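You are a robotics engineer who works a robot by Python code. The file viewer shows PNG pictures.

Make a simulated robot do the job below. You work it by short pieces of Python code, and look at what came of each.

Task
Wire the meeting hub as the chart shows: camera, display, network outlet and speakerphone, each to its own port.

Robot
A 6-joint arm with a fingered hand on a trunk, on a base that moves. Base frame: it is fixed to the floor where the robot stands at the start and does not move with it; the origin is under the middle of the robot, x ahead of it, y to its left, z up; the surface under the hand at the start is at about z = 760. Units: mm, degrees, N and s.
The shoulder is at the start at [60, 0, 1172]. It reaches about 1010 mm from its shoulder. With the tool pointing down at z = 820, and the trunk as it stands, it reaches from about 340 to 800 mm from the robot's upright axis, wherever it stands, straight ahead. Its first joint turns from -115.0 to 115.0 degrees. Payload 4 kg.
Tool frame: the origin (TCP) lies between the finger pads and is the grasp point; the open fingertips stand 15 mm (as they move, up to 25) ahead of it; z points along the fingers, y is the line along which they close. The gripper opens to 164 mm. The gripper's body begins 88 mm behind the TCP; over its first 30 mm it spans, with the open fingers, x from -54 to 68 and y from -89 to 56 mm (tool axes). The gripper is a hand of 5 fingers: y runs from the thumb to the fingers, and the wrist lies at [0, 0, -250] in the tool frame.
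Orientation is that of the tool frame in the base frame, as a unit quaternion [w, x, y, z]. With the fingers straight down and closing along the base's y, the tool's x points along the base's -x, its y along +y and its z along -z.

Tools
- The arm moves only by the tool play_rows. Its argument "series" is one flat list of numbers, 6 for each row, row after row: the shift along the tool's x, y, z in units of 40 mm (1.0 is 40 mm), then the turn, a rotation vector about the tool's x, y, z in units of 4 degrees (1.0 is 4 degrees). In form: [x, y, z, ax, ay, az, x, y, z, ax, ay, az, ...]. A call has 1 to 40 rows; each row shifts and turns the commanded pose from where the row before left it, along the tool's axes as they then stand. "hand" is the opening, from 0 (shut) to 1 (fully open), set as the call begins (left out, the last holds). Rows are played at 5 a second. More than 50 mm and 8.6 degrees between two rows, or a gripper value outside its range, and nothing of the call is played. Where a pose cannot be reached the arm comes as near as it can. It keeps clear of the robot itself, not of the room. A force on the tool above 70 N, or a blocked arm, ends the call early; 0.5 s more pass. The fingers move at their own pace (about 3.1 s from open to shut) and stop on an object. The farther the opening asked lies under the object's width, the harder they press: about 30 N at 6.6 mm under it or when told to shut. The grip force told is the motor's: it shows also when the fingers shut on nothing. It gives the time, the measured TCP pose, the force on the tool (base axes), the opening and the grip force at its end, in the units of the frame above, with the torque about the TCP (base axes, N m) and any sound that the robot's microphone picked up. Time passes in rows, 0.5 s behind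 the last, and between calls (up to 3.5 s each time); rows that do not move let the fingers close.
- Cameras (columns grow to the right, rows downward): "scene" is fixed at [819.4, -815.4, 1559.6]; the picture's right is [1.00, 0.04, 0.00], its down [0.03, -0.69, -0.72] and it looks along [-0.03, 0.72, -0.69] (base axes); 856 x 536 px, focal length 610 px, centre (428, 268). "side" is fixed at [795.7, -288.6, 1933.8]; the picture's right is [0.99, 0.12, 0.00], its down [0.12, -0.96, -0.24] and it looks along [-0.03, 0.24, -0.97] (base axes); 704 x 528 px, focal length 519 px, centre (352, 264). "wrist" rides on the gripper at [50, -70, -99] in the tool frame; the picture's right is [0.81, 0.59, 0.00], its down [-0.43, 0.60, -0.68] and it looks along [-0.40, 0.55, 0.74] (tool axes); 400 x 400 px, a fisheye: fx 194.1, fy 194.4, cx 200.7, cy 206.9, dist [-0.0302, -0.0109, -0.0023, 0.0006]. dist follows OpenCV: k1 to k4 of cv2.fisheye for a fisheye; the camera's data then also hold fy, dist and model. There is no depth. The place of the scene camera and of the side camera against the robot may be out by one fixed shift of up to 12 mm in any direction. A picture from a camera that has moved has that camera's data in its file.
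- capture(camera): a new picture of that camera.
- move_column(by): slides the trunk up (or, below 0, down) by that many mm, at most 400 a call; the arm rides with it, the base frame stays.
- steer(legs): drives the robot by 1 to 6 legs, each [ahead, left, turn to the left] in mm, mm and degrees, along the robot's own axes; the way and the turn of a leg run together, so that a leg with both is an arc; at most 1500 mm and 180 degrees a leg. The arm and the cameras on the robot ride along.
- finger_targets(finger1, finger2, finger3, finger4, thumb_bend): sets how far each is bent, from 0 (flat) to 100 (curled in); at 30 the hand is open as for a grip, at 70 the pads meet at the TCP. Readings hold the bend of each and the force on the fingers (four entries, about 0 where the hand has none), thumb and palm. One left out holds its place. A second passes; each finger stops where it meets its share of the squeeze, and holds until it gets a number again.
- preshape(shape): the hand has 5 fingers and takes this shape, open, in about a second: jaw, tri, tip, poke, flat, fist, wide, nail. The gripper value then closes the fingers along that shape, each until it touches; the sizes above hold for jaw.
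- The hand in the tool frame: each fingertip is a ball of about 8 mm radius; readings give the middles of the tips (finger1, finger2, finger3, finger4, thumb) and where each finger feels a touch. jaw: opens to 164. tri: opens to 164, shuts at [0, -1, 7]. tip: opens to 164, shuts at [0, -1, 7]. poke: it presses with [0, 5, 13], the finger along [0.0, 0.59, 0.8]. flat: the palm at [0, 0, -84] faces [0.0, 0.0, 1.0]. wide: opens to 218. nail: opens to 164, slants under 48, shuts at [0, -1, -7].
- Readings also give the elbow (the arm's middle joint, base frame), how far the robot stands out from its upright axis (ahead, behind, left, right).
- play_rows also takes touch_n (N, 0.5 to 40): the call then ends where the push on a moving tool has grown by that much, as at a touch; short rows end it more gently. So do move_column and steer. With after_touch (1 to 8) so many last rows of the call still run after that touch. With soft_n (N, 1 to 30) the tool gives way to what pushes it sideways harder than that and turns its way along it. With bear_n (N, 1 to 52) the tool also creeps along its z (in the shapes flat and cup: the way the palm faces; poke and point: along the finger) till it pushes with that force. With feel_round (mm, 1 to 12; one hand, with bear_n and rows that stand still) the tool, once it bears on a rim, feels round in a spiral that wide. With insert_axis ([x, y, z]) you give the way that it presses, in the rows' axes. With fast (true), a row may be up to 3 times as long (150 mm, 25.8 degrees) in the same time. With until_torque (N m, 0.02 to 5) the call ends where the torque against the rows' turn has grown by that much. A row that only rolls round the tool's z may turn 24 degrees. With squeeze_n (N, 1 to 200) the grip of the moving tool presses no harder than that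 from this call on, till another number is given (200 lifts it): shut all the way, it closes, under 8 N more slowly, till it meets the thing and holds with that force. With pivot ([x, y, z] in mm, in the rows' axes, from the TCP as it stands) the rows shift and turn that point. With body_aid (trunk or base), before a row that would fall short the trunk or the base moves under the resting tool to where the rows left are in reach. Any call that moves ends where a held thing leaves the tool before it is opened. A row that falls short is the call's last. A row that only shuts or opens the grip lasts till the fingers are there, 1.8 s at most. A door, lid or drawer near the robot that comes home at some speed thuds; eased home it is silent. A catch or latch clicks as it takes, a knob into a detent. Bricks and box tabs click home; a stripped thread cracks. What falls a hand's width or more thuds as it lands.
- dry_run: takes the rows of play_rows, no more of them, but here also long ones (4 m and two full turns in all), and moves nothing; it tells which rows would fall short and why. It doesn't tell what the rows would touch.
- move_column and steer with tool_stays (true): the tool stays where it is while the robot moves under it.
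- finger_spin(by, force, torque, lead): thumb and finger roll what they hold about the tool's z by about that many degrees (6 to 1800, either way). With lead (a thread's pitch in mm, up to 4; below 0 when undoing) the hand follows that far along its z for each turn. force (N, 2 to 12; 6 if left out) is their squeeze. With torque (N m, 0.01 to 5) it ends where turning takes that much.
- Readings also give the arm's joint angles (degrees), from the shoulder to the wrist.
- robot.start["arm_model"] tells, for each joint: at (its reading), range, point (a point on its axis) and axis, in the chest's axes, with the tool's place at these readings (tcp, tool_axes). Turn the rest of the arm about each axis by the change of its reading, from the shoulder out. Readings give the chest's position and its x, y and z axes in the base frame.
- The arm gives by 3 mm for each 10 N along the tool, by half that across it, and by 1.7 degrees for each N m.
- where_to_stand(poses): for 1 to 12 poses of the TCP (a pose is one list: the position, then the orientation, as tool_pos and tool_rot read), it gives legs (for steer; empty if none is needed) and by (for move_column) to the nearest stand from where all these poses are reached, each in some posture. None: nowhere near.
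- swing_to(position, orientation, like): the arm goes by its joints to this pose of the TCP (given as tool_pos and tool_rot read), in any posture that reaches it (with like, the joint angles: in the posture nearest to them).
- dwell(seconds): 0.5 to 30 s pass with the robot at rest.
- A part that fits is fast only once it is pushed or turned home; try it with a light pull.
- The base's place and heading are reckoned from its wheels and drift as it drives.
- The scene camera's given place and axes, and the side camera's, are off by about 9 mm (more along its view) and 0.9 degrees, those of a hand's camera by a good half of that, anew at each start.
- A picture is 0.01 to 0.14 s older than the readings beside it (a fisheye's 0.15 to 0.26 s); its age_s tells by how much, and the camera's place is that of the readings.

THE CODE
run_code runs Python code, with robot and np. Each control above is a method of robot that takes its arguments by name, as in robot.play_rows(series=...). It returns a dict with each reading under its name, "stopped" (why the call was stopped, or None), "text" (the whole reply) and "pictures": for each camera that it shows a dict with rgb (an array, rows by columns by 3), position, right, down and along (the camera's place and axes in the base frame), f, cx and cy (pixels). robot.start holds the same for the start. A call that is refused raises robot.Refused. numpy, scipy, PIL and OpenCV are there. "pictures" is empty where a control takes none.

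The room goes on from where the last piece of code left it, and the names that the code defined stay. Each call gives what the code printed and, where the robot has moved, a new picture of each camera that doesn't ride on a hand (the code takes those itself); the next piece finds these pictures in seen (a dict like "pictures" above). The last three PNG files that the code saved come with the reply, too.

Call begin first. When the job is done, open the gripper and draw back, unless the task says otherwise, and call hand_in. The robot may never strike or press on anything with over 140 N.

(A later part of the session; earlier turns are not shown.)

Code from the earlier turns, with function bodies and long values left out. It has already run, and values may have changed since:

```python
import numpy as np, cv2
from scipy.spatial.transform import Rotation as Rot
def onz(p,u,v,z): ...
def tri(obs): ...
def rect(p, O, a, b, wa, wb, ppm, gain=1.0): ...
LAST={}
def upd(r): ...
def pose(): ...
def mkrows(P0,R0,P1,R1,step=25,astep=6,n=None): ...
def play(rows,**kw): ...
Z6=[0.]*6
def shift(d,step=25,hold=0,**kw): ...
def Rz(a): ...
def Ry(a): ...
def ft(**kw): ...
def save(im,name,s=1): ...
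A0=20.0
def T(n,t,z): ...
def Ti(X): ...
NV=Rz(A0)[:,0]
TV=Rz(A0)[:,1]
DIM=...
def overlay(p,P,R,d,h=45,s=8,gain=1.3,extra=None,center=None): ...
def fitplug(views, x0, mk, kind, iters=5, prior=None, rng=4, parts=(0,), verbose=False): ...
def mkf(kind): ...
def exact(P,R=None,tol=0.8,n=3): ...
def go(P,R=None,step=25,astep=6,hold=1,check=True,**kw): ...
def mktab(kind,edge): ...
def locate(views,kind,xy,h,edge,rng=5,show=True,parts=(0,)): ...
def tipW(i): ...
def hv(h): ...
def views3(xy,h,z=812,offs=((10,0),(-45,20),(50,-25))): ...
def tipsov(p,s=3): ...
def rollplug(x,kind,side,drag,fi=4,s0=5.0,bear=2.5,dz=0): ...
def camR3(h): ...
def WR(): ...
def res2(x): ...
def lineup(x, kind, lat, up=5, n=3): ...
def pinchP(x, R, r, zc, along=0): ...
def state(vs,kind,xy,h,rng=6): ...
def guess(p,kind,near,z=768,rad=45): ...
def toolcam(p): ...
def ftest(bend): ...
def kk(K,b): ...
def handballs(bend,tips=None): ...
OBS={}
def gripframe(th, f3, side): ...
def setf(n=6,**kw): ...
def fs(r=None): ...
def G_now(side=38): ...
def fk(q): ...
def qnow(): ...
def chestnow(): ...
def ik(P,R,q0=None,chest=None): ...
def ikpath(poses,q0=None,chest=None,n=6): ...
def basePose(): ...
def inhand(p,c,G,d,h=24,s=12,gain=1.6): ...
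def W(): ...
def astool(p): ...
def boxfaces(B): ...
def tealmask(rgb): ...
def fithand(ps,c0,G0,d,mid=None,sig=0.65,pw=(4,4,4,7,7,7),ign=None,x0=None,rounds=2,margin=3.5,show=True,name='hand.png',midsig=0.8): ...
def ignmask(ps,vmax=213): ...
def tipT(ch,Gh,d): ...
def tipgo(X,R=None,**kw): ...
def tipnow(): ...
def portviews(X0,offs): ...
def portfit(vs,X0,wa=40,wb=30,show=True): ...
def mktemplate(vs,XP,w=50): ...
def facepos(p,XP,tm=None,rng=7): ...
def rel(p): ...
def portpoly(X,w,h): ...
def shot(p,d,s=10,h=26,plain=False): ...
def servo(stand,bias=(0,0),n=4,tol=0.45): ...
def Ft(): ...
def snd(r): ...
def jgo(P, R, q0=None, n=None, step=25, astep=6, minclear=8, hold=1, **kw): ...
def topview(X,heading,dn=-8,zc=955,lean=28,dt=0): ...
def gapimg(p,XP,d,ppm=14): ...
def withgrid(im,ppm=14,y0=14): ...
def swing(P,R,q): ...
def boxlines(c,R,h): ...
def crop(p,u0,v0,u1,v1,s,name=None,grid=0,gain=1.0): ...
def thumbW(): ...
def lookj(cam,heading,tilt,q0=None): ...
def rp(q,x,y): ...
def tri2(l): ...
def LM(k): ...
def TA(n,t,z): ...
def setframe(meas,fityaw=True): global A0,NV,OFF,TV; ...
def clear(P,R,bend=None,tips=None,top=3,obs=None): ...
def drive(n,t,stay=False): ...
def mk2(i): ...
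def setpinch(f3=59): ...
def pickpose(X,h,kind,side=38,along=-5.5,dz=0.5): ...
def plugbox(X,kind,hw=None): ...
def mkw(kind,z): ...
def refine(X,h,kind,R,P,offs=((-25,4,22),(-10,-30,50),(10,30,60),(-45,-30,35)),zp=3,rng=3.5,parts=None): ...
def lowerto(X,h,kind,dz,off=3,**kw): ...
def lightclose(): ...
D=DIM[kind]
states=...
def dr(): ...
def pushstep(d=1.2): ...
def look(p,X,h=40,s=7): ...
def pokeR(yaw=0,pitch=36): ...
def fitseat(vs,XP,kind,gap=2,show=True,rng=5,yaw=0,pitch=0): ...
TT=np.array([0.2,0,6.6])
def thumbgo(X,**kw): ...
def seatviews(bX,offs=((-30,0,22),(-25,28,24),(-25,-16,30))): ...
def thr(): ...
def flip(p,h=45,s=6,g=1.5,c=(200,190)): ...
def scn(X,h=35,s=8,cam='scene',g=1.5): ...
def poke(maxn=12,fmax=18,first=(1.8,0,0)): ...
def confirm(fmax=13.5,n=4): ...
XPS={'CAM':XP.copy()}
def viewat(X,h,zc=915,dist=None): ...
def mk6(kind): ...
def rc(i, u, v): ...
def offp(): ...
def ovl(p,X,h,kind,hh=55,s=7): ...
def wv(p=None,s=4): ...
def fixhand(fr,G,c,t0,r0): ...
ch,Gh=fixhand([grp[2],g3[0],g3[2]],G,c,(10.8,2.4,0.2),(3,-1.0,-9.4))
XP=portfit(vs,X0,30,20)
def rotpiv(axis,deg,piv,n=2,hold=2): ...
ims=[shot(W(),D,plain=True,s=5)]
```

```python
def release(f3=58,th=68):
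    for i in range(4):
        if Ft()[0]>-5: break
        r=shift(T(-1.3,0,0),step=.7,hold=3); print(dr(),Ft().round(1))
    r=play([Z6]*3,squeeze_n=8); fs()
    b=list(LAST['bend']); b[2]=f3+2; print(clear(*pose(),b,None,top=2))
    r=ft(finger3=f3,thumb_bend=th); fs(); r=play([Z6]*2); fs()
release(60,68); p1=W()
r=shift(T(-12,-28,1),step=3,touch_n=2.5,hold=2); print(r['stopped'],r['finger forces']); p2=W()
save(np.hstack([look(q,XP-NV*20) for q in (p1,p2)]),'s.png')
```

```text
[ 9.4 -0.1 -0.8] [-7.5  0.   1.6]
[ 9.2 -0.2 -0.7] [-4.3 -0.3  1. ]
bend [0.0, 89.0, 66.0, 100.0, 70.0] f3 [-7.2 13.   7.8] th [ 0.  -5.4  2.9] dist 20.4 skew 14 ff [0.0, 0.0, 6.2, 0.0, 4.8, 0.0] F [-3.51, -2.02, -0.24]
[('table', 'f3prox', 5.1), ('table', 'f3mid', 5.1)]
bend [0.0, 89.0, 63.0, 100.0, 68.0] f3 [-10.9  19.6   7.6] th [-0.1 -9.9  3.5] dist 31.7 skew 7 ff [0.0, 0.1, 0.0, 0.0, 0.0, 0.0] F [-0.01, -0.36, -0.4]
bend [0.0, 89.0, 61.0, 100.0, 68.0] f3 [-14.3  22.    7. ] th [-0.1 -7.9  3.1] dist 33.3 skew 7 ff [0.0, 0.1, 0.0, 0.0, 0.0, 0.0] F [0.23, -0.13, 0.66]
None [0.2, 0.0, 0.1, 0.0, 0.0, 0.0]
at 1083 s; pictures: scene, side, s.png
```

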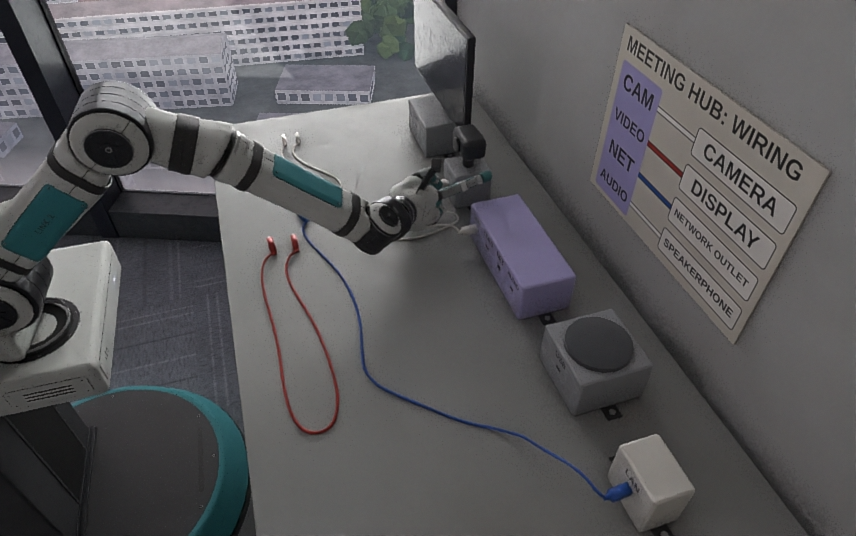

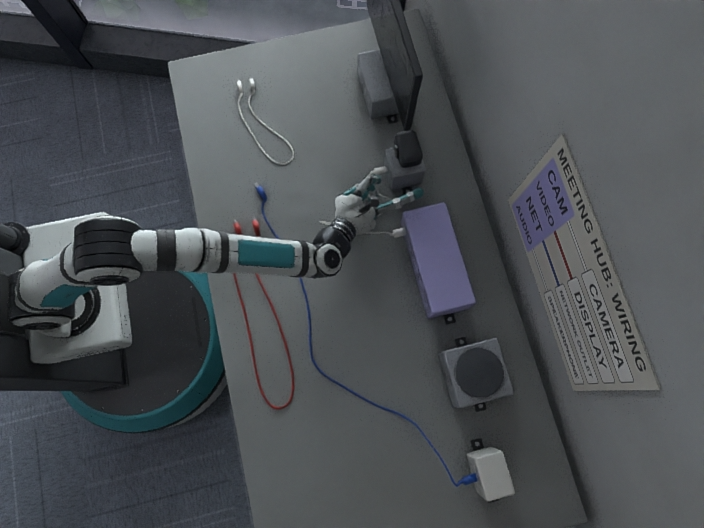

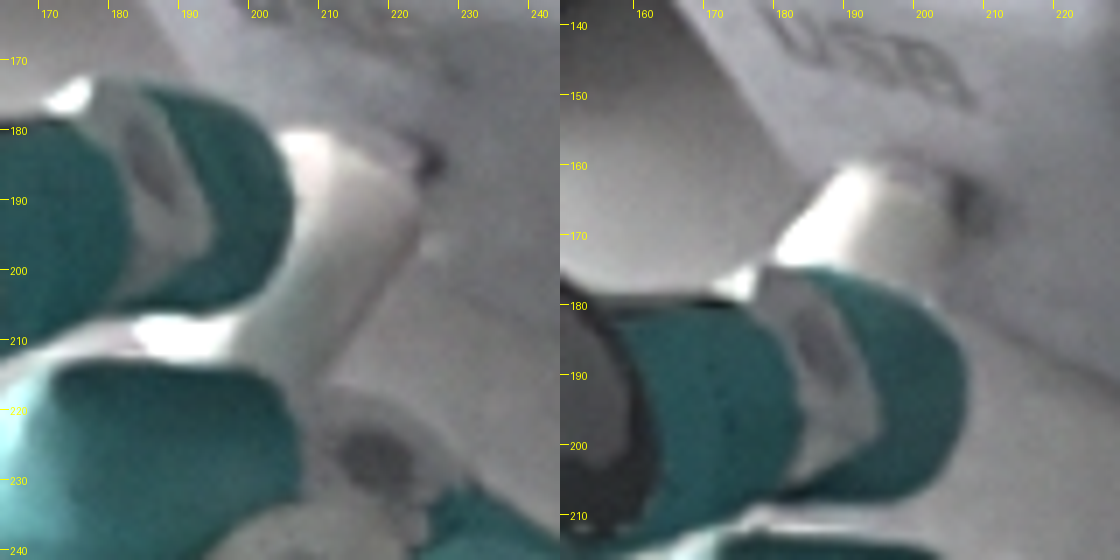

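```python
Xc=XP+T(-70,-50,0)
save(np.hstack([scn(Xc,h=55,s=7),scn(Xc,h=55,s=7,cam='side')]),'sc.png')
save(cv2.resize(np.clip(p2['rgb']*1.3,0,255).astype(np.uint8),None,fx=2.5,fy=2.5,interpolation=cv2.INTER_CUBIC),'w.png')
```

```text
at 1083 s; pictures: sc.png, w.png
```

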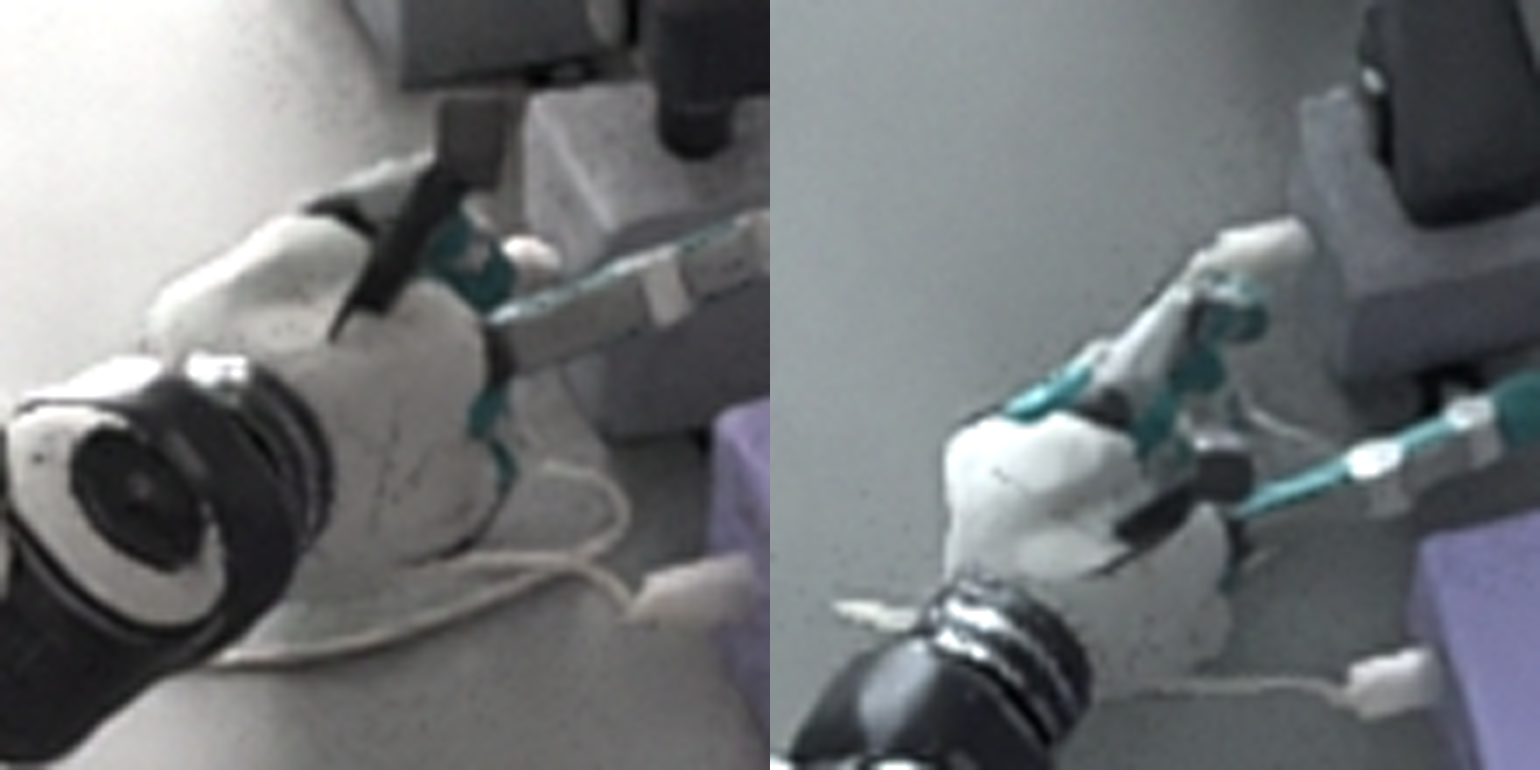

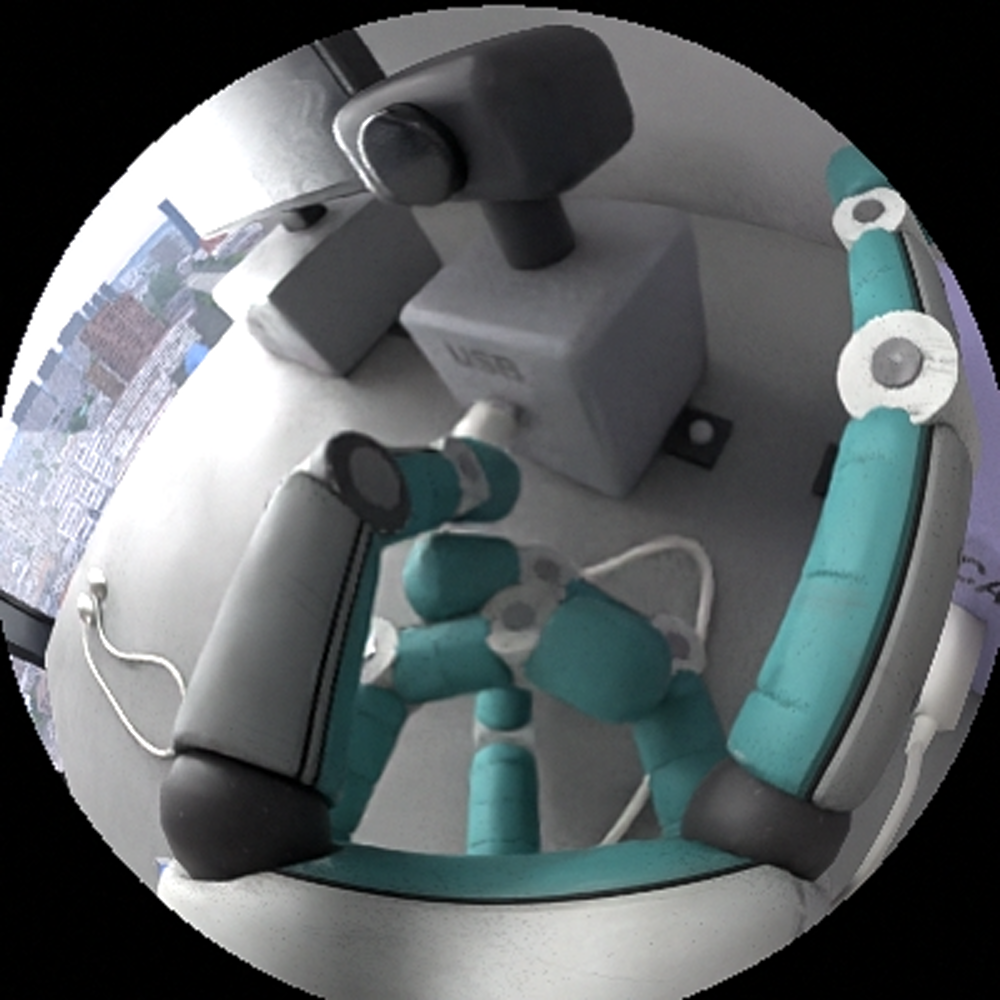

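```python
r=shift(T(-28,-4,2),step=3,touch_n=1.8,hold=3); print(r['stopped'],r['finger forces'],Ft().round(1)); p2=W()
save(np.hstack([scn(Xc,h=55,s=7),scn(Xc,h=55,s=7,cam='side')]),'sc.png')
save(cv2.resize(np.clip(p2['rgb'][100:350,80:330]*1.3,0,255).astype(np.uint8),None,fx=4,fy=4,interpolation=cv2.INTER_CUBIC),'w.png')
```

```text
None [0.1, 0.0, 0.1, 0.0, 0.0, 0.1] [-0.   0.3 -0.2]
at 1086 s; pictures: scene, side, sc.png, w.png
```

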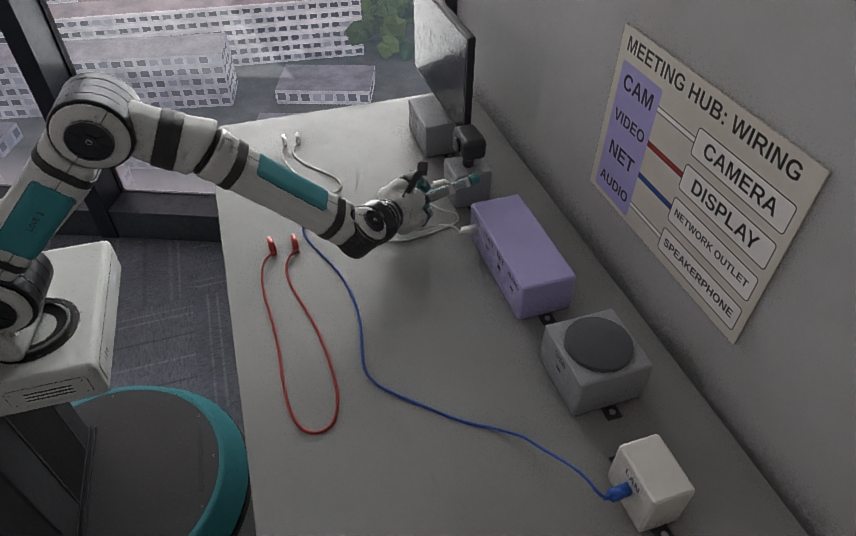

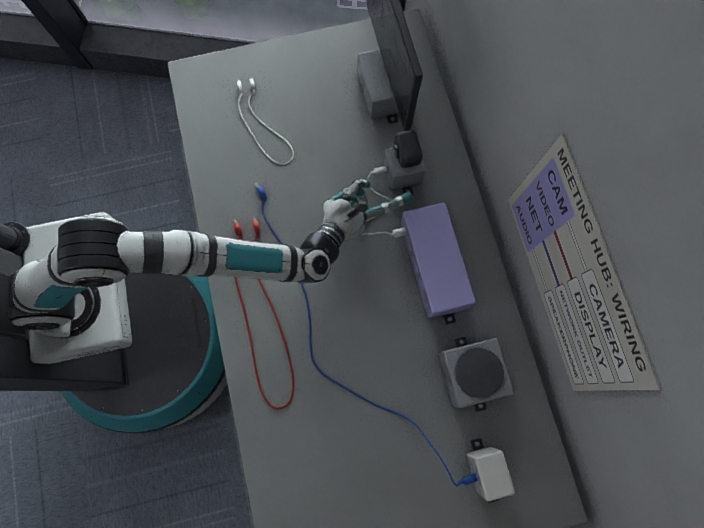

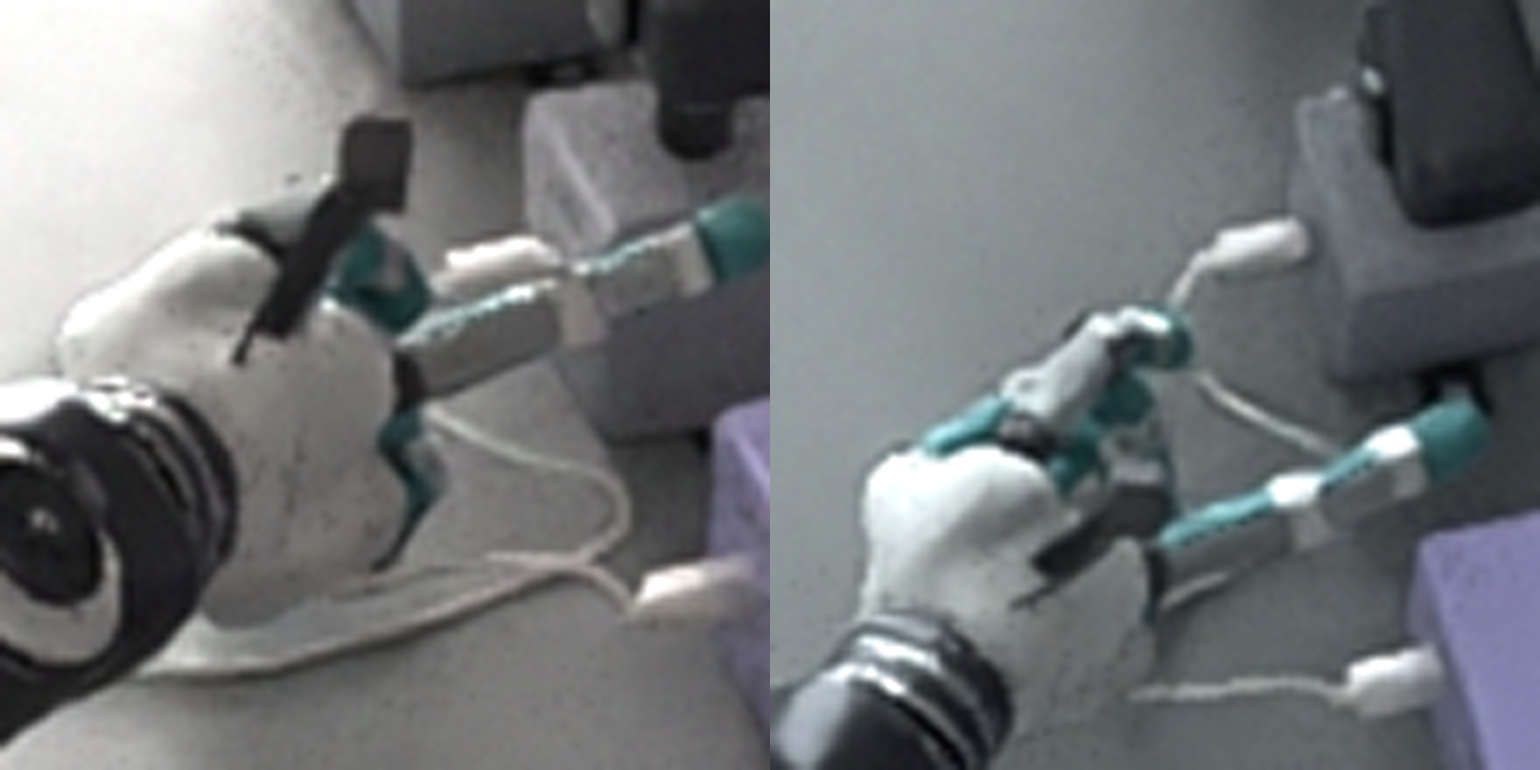

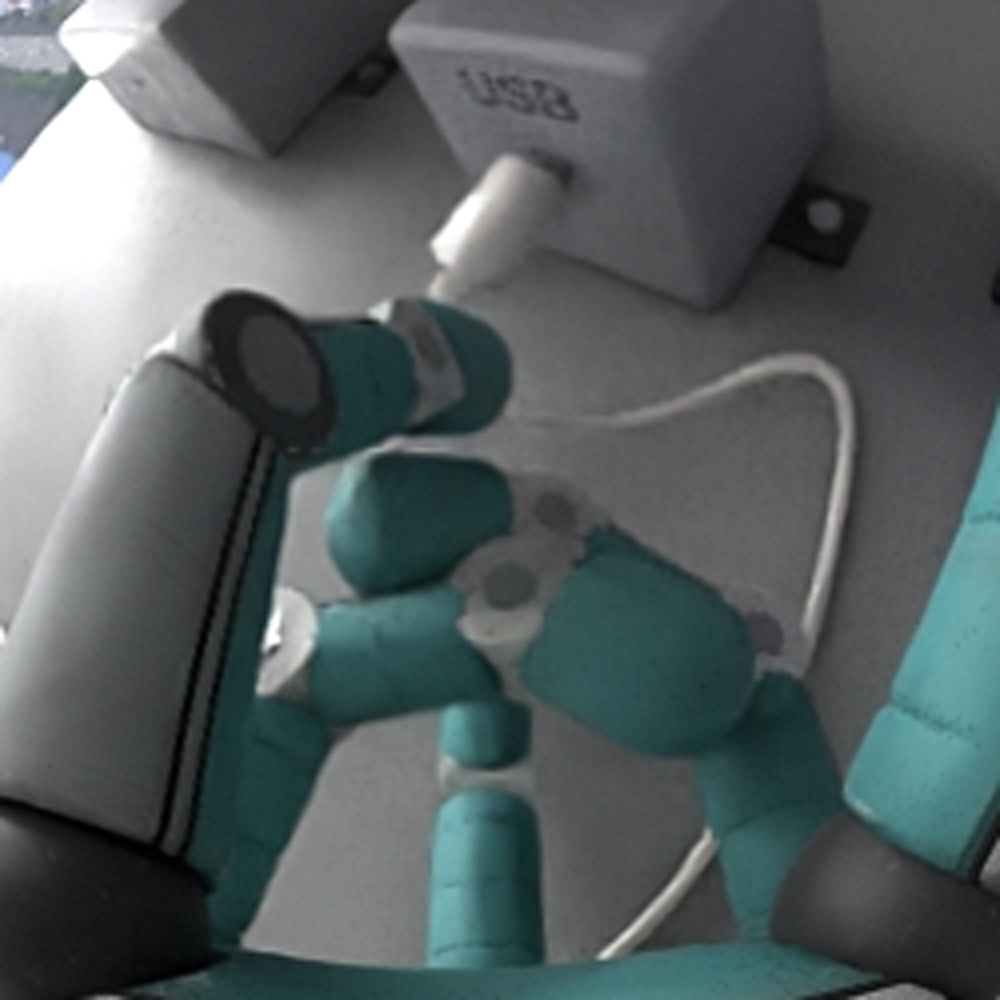

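```python
def topoke():
    play([Z6],squeeze_n=200)
    setf(thumb_bend=30,finger3=40); setf(finger2=30); setf(finger4=30)
    r=upd(robot.preshape(shape='poke')); play([Z6]*5); print(LAST['bend'],LAST['fingertips'][4])
r=shift(T(-25,0,8),step=6,touch_n=2); r=shift(T(-40,0,120),step=20); print(clear(*pose(),[30]*5,None))
topoke()
bX=XP+T(-41,0,0)
def pokeopts(bX,yaws=(-14,-8,0,8,14,22)):
    for yw in yaws:
        R=pokeR(yw,36); print(yw,[ik(bX+T(*o)-R@TT,R,np.array([2,15,108,70,14,-75.]))[0].round().tolist() for o in [(-50,0,70),(-30,0,20),(0,0,0)]],clear(bX+T(-3,0,-2)-R@TT,R,top=3))
pokeopts(bX); print(qnow().round())
```

```text
[('CAMplug', 'f2tip', 97.4), ('table', 'f3tip', 97.9), ('hub', 'f2tip', 100.4)]
[75.0, 76.0, 75.0, 75.0, 81.0] [0.0, -0.2, 7.1]
-14 [[-21.0, 20.0, 100.0, 111.0, -28.0, -93.0], [-20.0, 26.0, 99.0, 102.0, -26.0, -84.0], [-19.0, 32.0, 93.0, 102.0, -25.0, -84.0]] [('table', 'f5prox', 24.4), ('table', 'f5mid', 24.4), ('table', 'cam', 27.7)]
-8 [[-19.0, 18.0, 102.0, 112.0, -21.0, -98.0], [-18.0, 25.0, 101.0, 99.0, -19.0, -85.0], [-17.0, 30.0, 95.0, 98.0, -19.0, -85.0]] [('table', 'f5prox', 24.4), ('table', 'f5mid', 24.4), ('table', 'cam', 27.7)]
0 [[-16.0, 17.0, 104.0, 118.0, -12.0, -110.0], [-15.0, 23.0, 103.0, 94.0, -10.0, -86.0], [-15.0, 29.0, 97.0, 92.0, -10.0, -85.0]] [('table', 'f5prox', 24.4), ('table', 'f5mid', 24.4), ('table', 'cam', 27.7)]
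8 [[-13.0, 16.0, 105.0, 160.0, -5.0, -159.0], [-12.0, 23.0, 103.0, 80.0, -2.0, -78.0], [-12.0, 29.0, 98.0, 66.0, -1.0, -65.0]] [('table', 'f5prox', 24.4), ('table', 'f5mid', 24.4), ('table', 'cam', 27.7)]
14 [[-10.0, 16.0, 105.0, 45.0, 7.0, -49.0], [-10.0, 23.0, 103.0, 90.0, 5.0, -94.0], [-9.0, 29.0, 98.0, 92.0, 6.0, -96.0]] [('table', 'f5prox', 24.4), ('table', 'f5mid', 24.4), ('table', 'cam', 27.7)]
22 [[-7.0, 17.0, 104.0, 65.0, 15.0, -75.0], [-7.0, 24.0, 102.0, 84.0, 14.0, -94.0], [-6.0, 30.0, 96.0, 84.0, 14.0, -95.0]] [('table', 'f5prox', 24.4), ('table', 'f5mid', 24.4), ('table', 'cam', 27.7)]
[  7.  15. 106.  92.  50.  51.]
at 1105 s; pictures: scene, side
```

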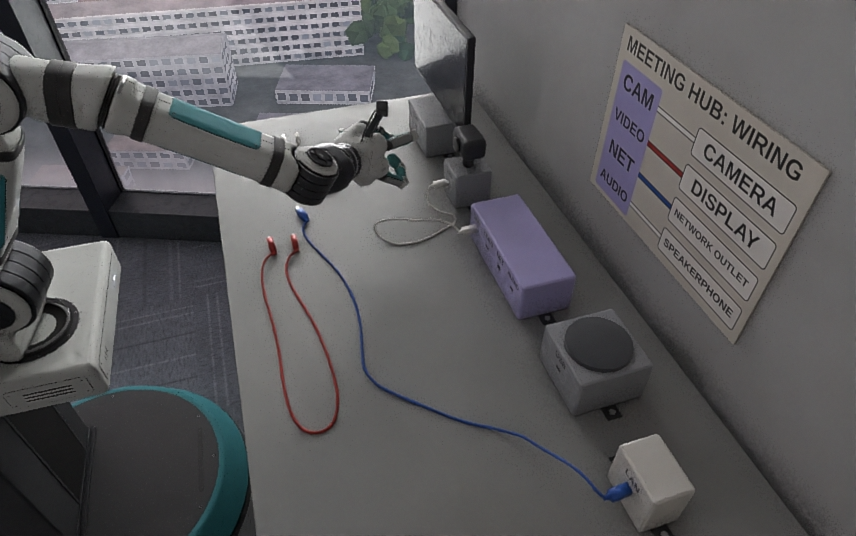

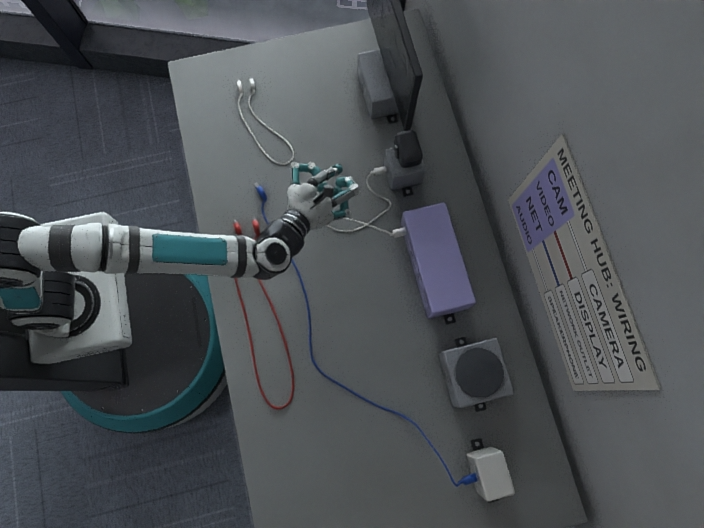

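```python
RP=pokeR(-3,36)
P=bX+T(-100,0,135)-RP@TT; q,e=ik(P,RP,np.array([-16,17,104,118,-12,-110.])); print(q.round(),e)
q2,e=ik(P,RP,np.array([-16,17,104,-30,12,30.])); print(q2.round(),e)
```

```text
[ -19.    6.  108.  130.  -20. -120.] 3.5331444099755205e-13
[-19.   6. 108. -50.  20.  60.] 1.7473676352472567e-10
at 1105 s; pictures: none, as the robot has not moved
```

```python
jgo(P,RP,q2,astep=7); print(qnow().round())
thumbgo(bX+T(-40,0,50),step=15)
vs2=seatviews(bX,((-30,0,22),(-25,-22,28),(-25,15,36)))
bX=fitseat(vs2,XP,'white',4,yaw=0); print(Ti(bX-XP),qnow().round())
save(np.hstack([cv2.resize(np.clip(p['rgb'][::-1,::-1][130:300,110:280]*1.4,0,255).astype(np.uint8),None,fx=3.3,fy=3.3,interpolation=cv2.INTER_CUBIC) for p in vs2]),'w.png')
```

```text
[-19.   6. 108. -51.  20.  61.]
n 60 med abs 0.41 rms 0.72
gap,t,z,yaw,pitch [-3.86 -1.52 -1.91 -6.5  -3.12]
[-32.88   2.22  -3.71] [-18.  24. 100. -77.  15.  87.]
at 1116 s; pictures: scene, side, fit.png, w.png
```

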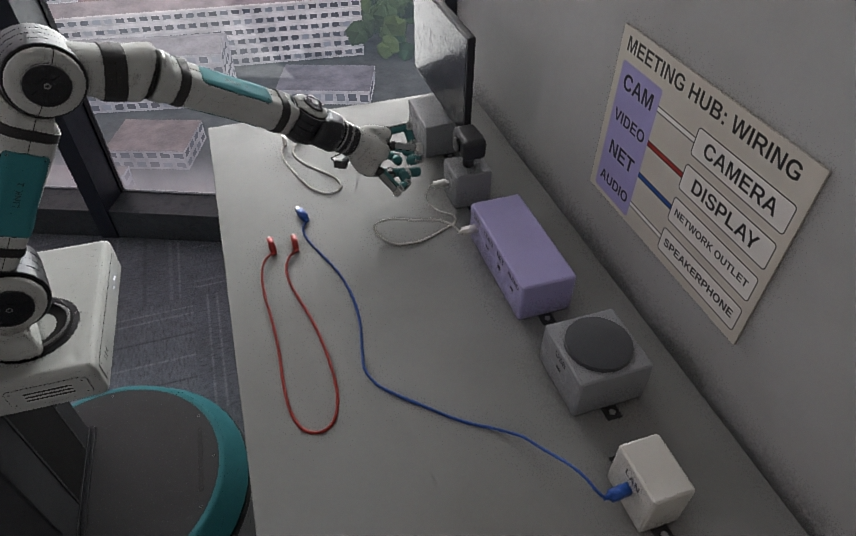

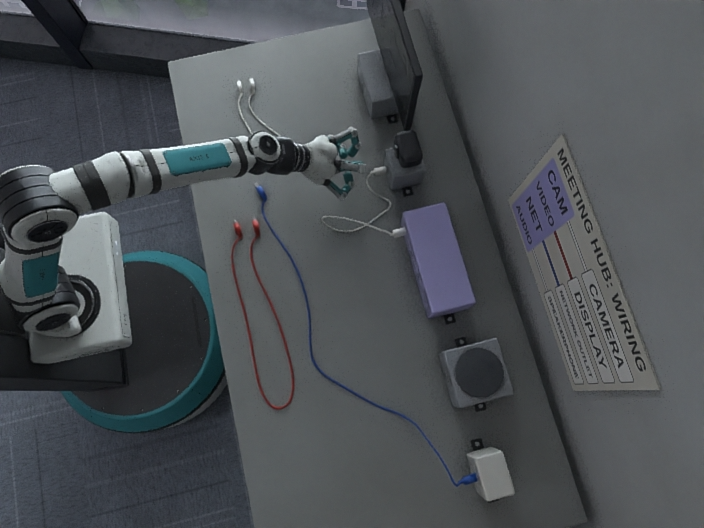

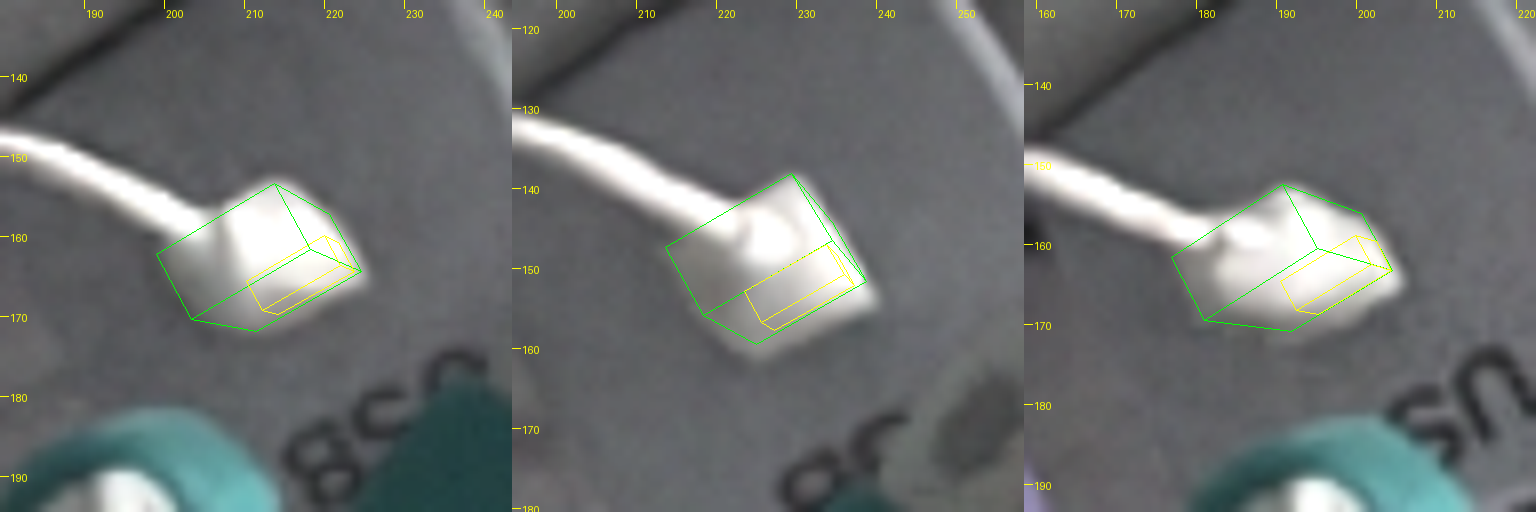

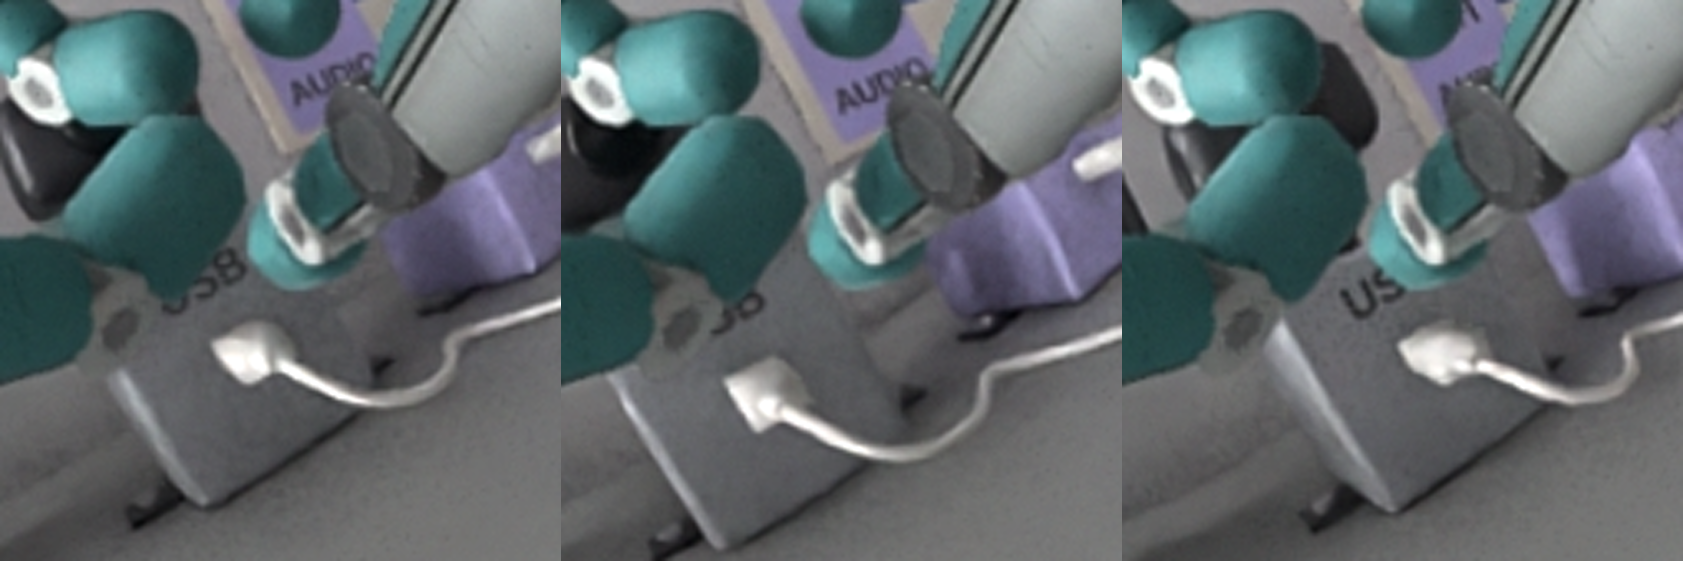

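```python
uv=[(205.5,158.5),(222.5,144.5),(182.5,158.5)]
Xb,e=tri([(p,*u) for p,u in zip(vs2,uv)]); print(Ti(Xb-XP),e)
def atn(p,u,v,n):
    o=np.array(p['position'],float); d=onz(p,u,v,o[2]-50)-o; return o+d*((XP+NV*n-o)@NV)/(d@NV)
for n in (-37,-41): print([Ti(atn(p,*u,n)-XP).round(1).tolist() for p,u in zip(vs2,uv)])
```

```text
[-30.51   2.52  -5.23] [array([0.53, 0.77]), array([-0.62, -0.92]), array([0.09, 0.06])]
[[-37.0, 4.6, -4.7], [-37.0, 3.9, -2.8], [-37.0, 5.4, -3.5]]
[[-41.0, 5.9, -3.9], [-41.0, 4.8, -1.9], [-41.0, 7.2, -2.4]]
at 1116 s; pictures: none, as the robot has not moved
```

```python
b0=XP+T(-41,0,0)
for o in ((-25,-85,26),(-25,-55,60),(-25,50,40)): print(clear(b0+T(*o)-RP@TT,RP,top=2))
vs3=seatviews(b0,((-25,50,40),(-25,-55,55),(-25,-90,28)))
def fitseat2(vs,XP,kind,x0,prior,rng=5):
    d=DIM[kind]
    def mk(x,p):
        R=Rz(A0+x[3])@Ry(x[4]); return XP+T(0,x[1],x[2])-R[:,0]*(x[0]+d['L']/2),R,d
    x=fitplug(vs,x0,mk,kind,prior=prior,rng=rng,iters=7,verbose=True); print('gap,t,z,yaw,pitch',x)
    save(np.hstack([overlay(q,*mk(x,q),h=26,s=6,gain=1.5) for q in vs]),'fit.png')
    P,R,_=mk(x,None); return P-R[:,0]*(d['L']/2+9)
bX=fitseat2(vs2+vs3,XP,'white',[0,0,-1,-3,-3],[4,4,4,6,5]); print(Ti(bX-XP))
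save(np.hstack([rect(p,XP,-TV,[0,0,-1],100,100,3,1.6) for p in vs2+vs3]),'port0.png')
```

```text
[('table', 'f5prox', 52.4), ('table', 'f5mid', 52.4)]
[('cam', 'f5tip', 63.4), ('lens', 'f5tip', 76.5)]
[('cam', 'f5tip', 58.5), ('table', 'f5prox', 66.4)]
n 132 med abs 0.39 rms 0.72
gap,t,z,yaw,pitch [ 2.93 -0.29  2.18 -7.89 -7.32]
[-39.23   5.15  -2.9 ]
at 1122 s; pictures: scene, side, fit.png, port0.png
```

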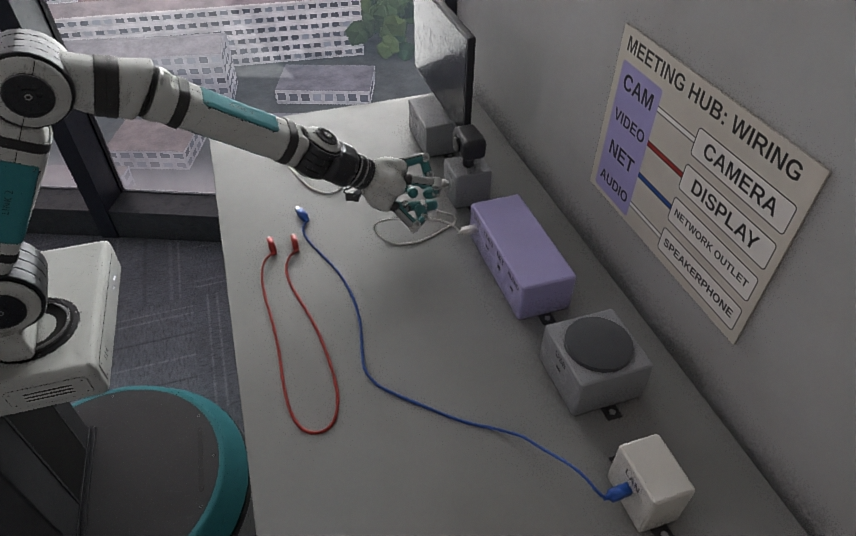

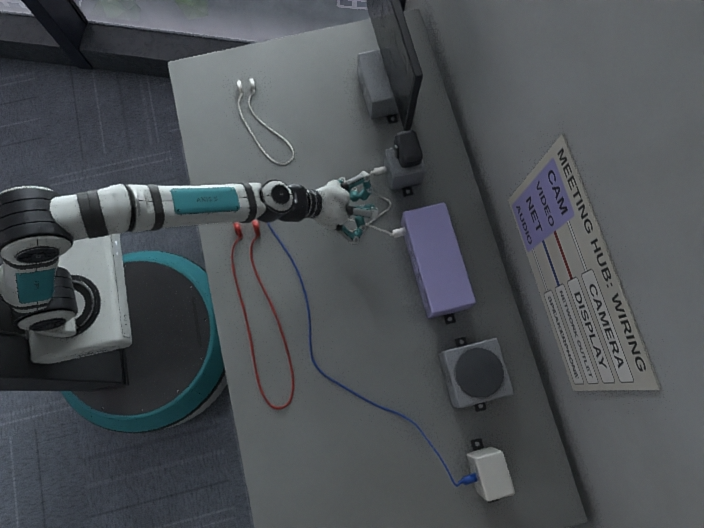

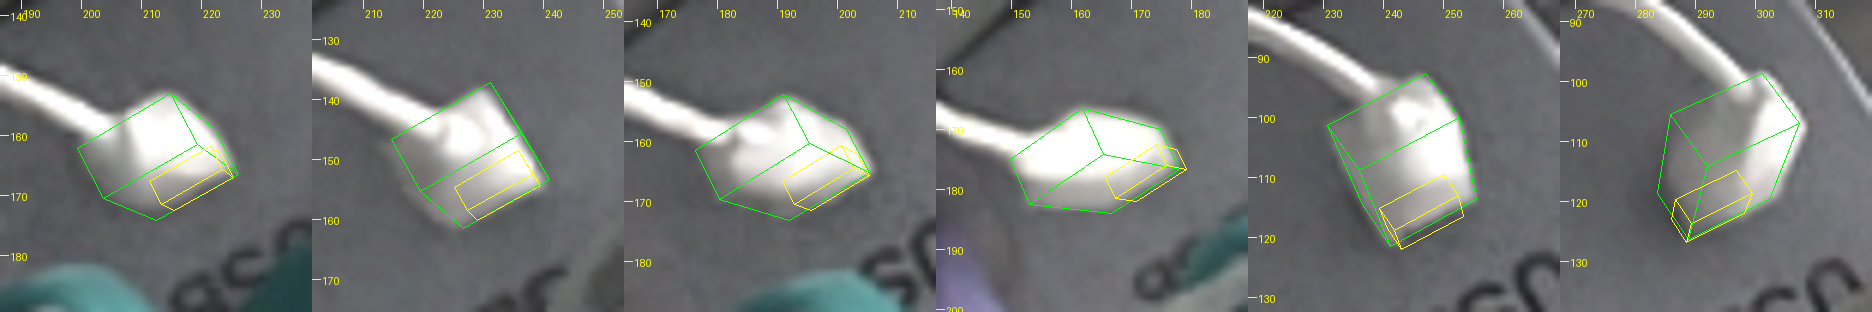

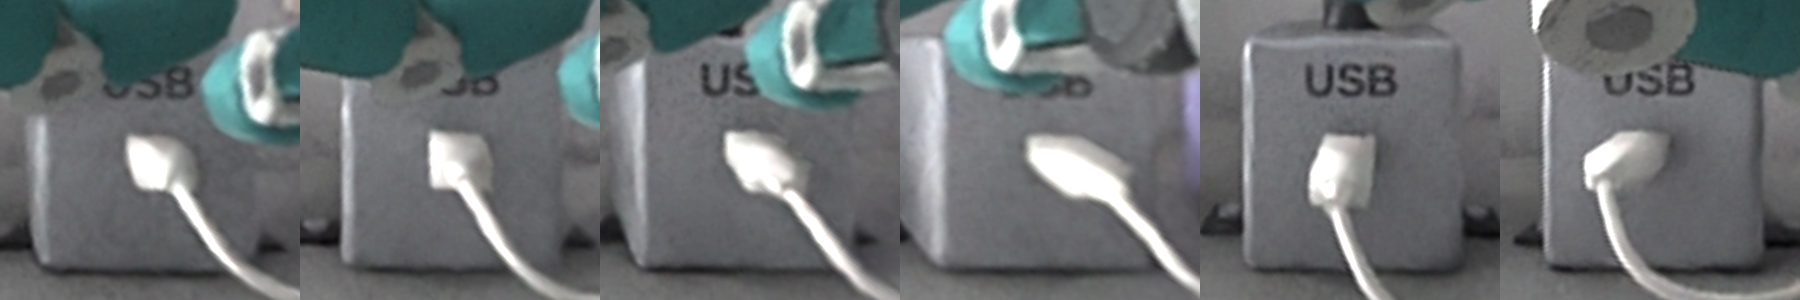

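```python
def approach(bX,aim=(0,-0.5)):
    thumbgo(bX+T(-32,aim[0],22),step=12,hold=1,check=False)
    thumbgo(bX+T(-24,aim[0],aim[1]),step=8,hold=2,check=False)
    exact(bX+T(-16,*aim)-RP@TT,RP); print(thr(),Ft().round(1))
    r=shift(NV*15,step=.8,touch_n=2.0,hold=2); print(r['stopped']); play([Z6]*3); print(thr(),Ft().round(1),LAST['finger forces'])
    return r
def poke(maxn=12,fmax=18,first=(1.8,0,0),line=(0,0)):
    for i in range(maxn):
        t=thr()-[0,*line]; lat=np.clip(-t[1:]*0.3,-1.5,1.5) if np.linalg.norm(t[1:])>2.5 else np.zeros(2)
        d=T(*first) if i==0 else T(1.2,*lat)
        r=shift(d,step=.7,hold=3); F=Ft(); print(thr(),F.round(1),r['finger forces'][4],snd(r),r['stopped'])
        if snd(r) or F[0]<-fmax or r['stopped']: break
        if i>1 and F[0]>-1.5: print('lost contact'); break
    return r
r=approach(bX)
if r['stopped']: r=poke(maxn=10,line=(-0.3,2))
save(np.hstack([scn(XP-NV*20),scn(XP-NV*20,cam='side'),cv2.resize(flip(W()),(560,560))]),'sc.png')
```

```text
[-53.3   4.6  -4.9] [-0.2  0.6  0.3]
stopped in row 10: the force on the tool changed by as much as was asked; the commanded pose now lies on the row's line, as far along as the tool got
[-48.4   3.8  -4.9] [-0.8 -0.1 -0.1] [0.0, 0.0, 0.1, 0.0, 0.8, 0.0]
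[-48.5   4.6  -4.2] [-2.2  0.1  0. ] 1.5 [] None
[-46.8   2.8  -1. ] [-5.2  0.5 -0.6] 5.2 [] None
[-49.    3.5  -0.4] [-9.3  0.5 -0.7] 8.6 [] None
[-47.2  -0.2   0. ] [-11.1   0.1   0. ] 10.0 [] None
[-47.   -0.5  -0.4] [-11.3   0.6  -0.6] 10.3 [] None
[-43.5   0.7  -0.8] [-8.8  0.4 -0.3] 8.2 ['heard: snap'] None
at 1139 s; pictures: scene, side, sc.png
```

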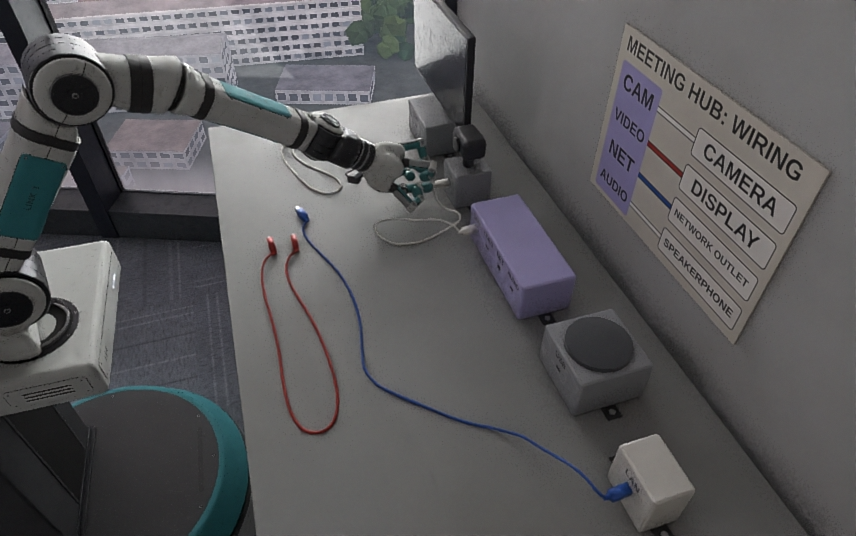

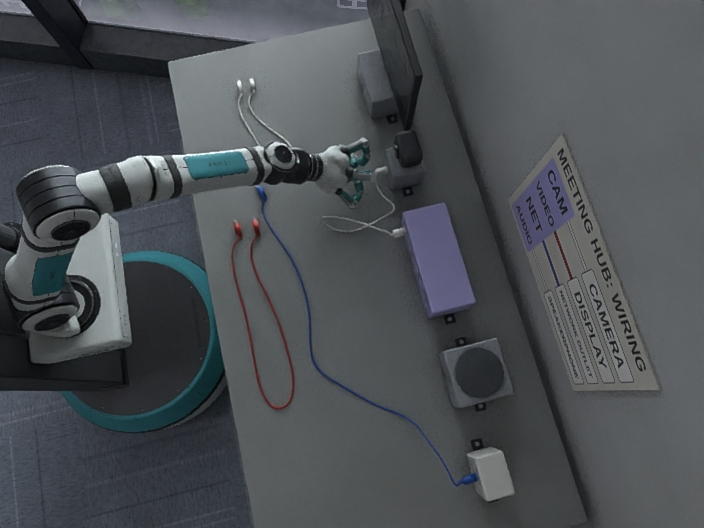

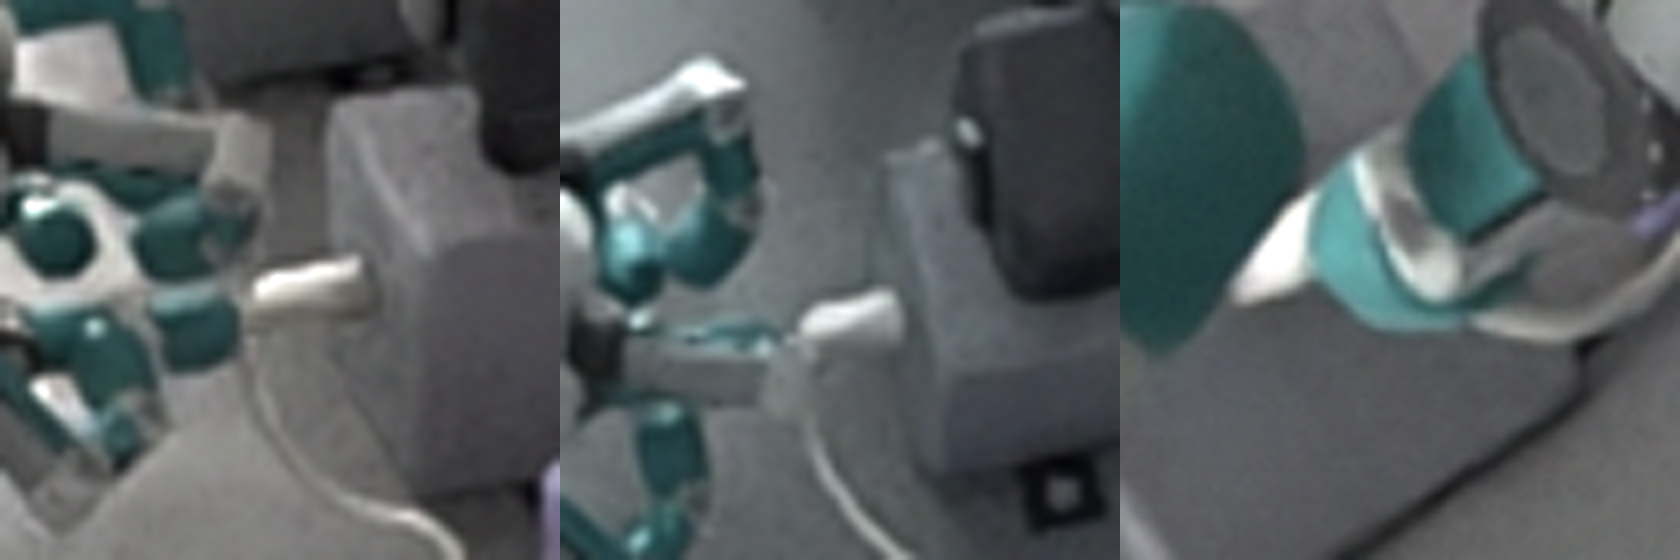

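```python
confirm()
XPS['cam']=XP.copy(); OBS['camplug']=(812,853,-72,-52,795,815)
shift(T(-40,0,40),step=12); shift(T(-40,0,90),step=25)
ob={'NETplug':(816,853,-338.5,-323.5,798.5,811),'CAMplug':(816,853,-227,-211,800,809)}
grips={'w2':(Gh,ch,[0,90,65,100,80])}
for sk,(f3,th,b3,bt) in states.items():
    for side in (34,42,48):
        c_,G_=gripframe(th,f3,side); grips[(sk,side)]=(G_,c_+G_[:,0]*8,[0,90,b3,100,bt])
for k,(G_,c_,b) in grips.items():
    R_=Rz(A0)@G_.T; tp_=c_+G_[:,0]*22.5
    print(k,[x for x in clear(LM('VIDEO')+T(9,0,0)-R_@tp_,R_,b,None,top=9,obs=ob) if x[0]!='table'][:3])
```

```text
[-43.2   1.8   0.5] [-9.2  0.3 -0. ] []
[-42.7   1.1   0.5] [-12.2  -0.4  -0.8] []
[-42.4   1.5   0.6] [-15.4  -0.2  -0.6] []
[] None
w2 [('NETplug', 'f2prox', -6.1), ('NETplug', 'f2mid', -6.1), ('NETplug', 'f4tip', 10.7)]
(29, 34) [('NETplug', 'f2prox', -2.4), ('NETplug', 'f2mid', -2.4), ('NETplug', 'f2tip', 18.6)]
(29, 42) [('NETplug', 'f2prox', -2.4), ('NETplug', 'f2mid', -2.4), ('NETplug', 'f2tip', 20.0)]
(29, 48) [('NETplug', 'f2prox', -2.4), ('NETplug', 'f2mid', -2.4), ('NETplug', 'f2tip', 21.2)]
(23, 34) [('NETplug', 'f2prox', -7.5), ('NETplug', 'f2mid', -7.5), ('NETplug', 'f2tip', 12.2)]
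(23, 42) [('NETplug', 'f2prox', -7.5), ('NETplug', 'f2mid', -7.5), ('NETplug', 'f2tip', 13.8)]
(23, 48) [('NETplug', 'f2prox', -7.5), ('NETplug', 'f2mid', -7.5), ('NETplug', 'f4tip', 15.3)]
(18, 34) [('NETplug', 'f2prox', -13.9), ('NETplug', 'f2mid', -13.9), ('NETplug', 'f4tip', 6.3)]
(18, 42) [('NETplug', 'f2prox', -14.0), ('NETplug', 'f2mid', -14.0), ('NETplug', 'f4tip', 7.7)]
(18, 48) [('NETplug', 'f2prox', -10.9), ('NETplug', 'f2mid', -10.9), ('NETplug', 'f4tip', 9.4)]
(10, 34) [('NETplug', 'f2mid', -11.2), ('NETplug', 'f2prox', -7.8), ('NETplug', 'f4tip', -4.4)]
(10, 42) [('NETplug', 'f2mid', -11.2), ('NETplug', 'f2prox', -7.8), ('NETplug', 'f4tip', -2.4)]
(10, 48) [('NETplug', 'f2mid', -8.4), ('NETplug', 'f2prox', -7.8), ('NETplug', 'f4tip', 1.2)]
at 1147 s; pictures: scene, side
```

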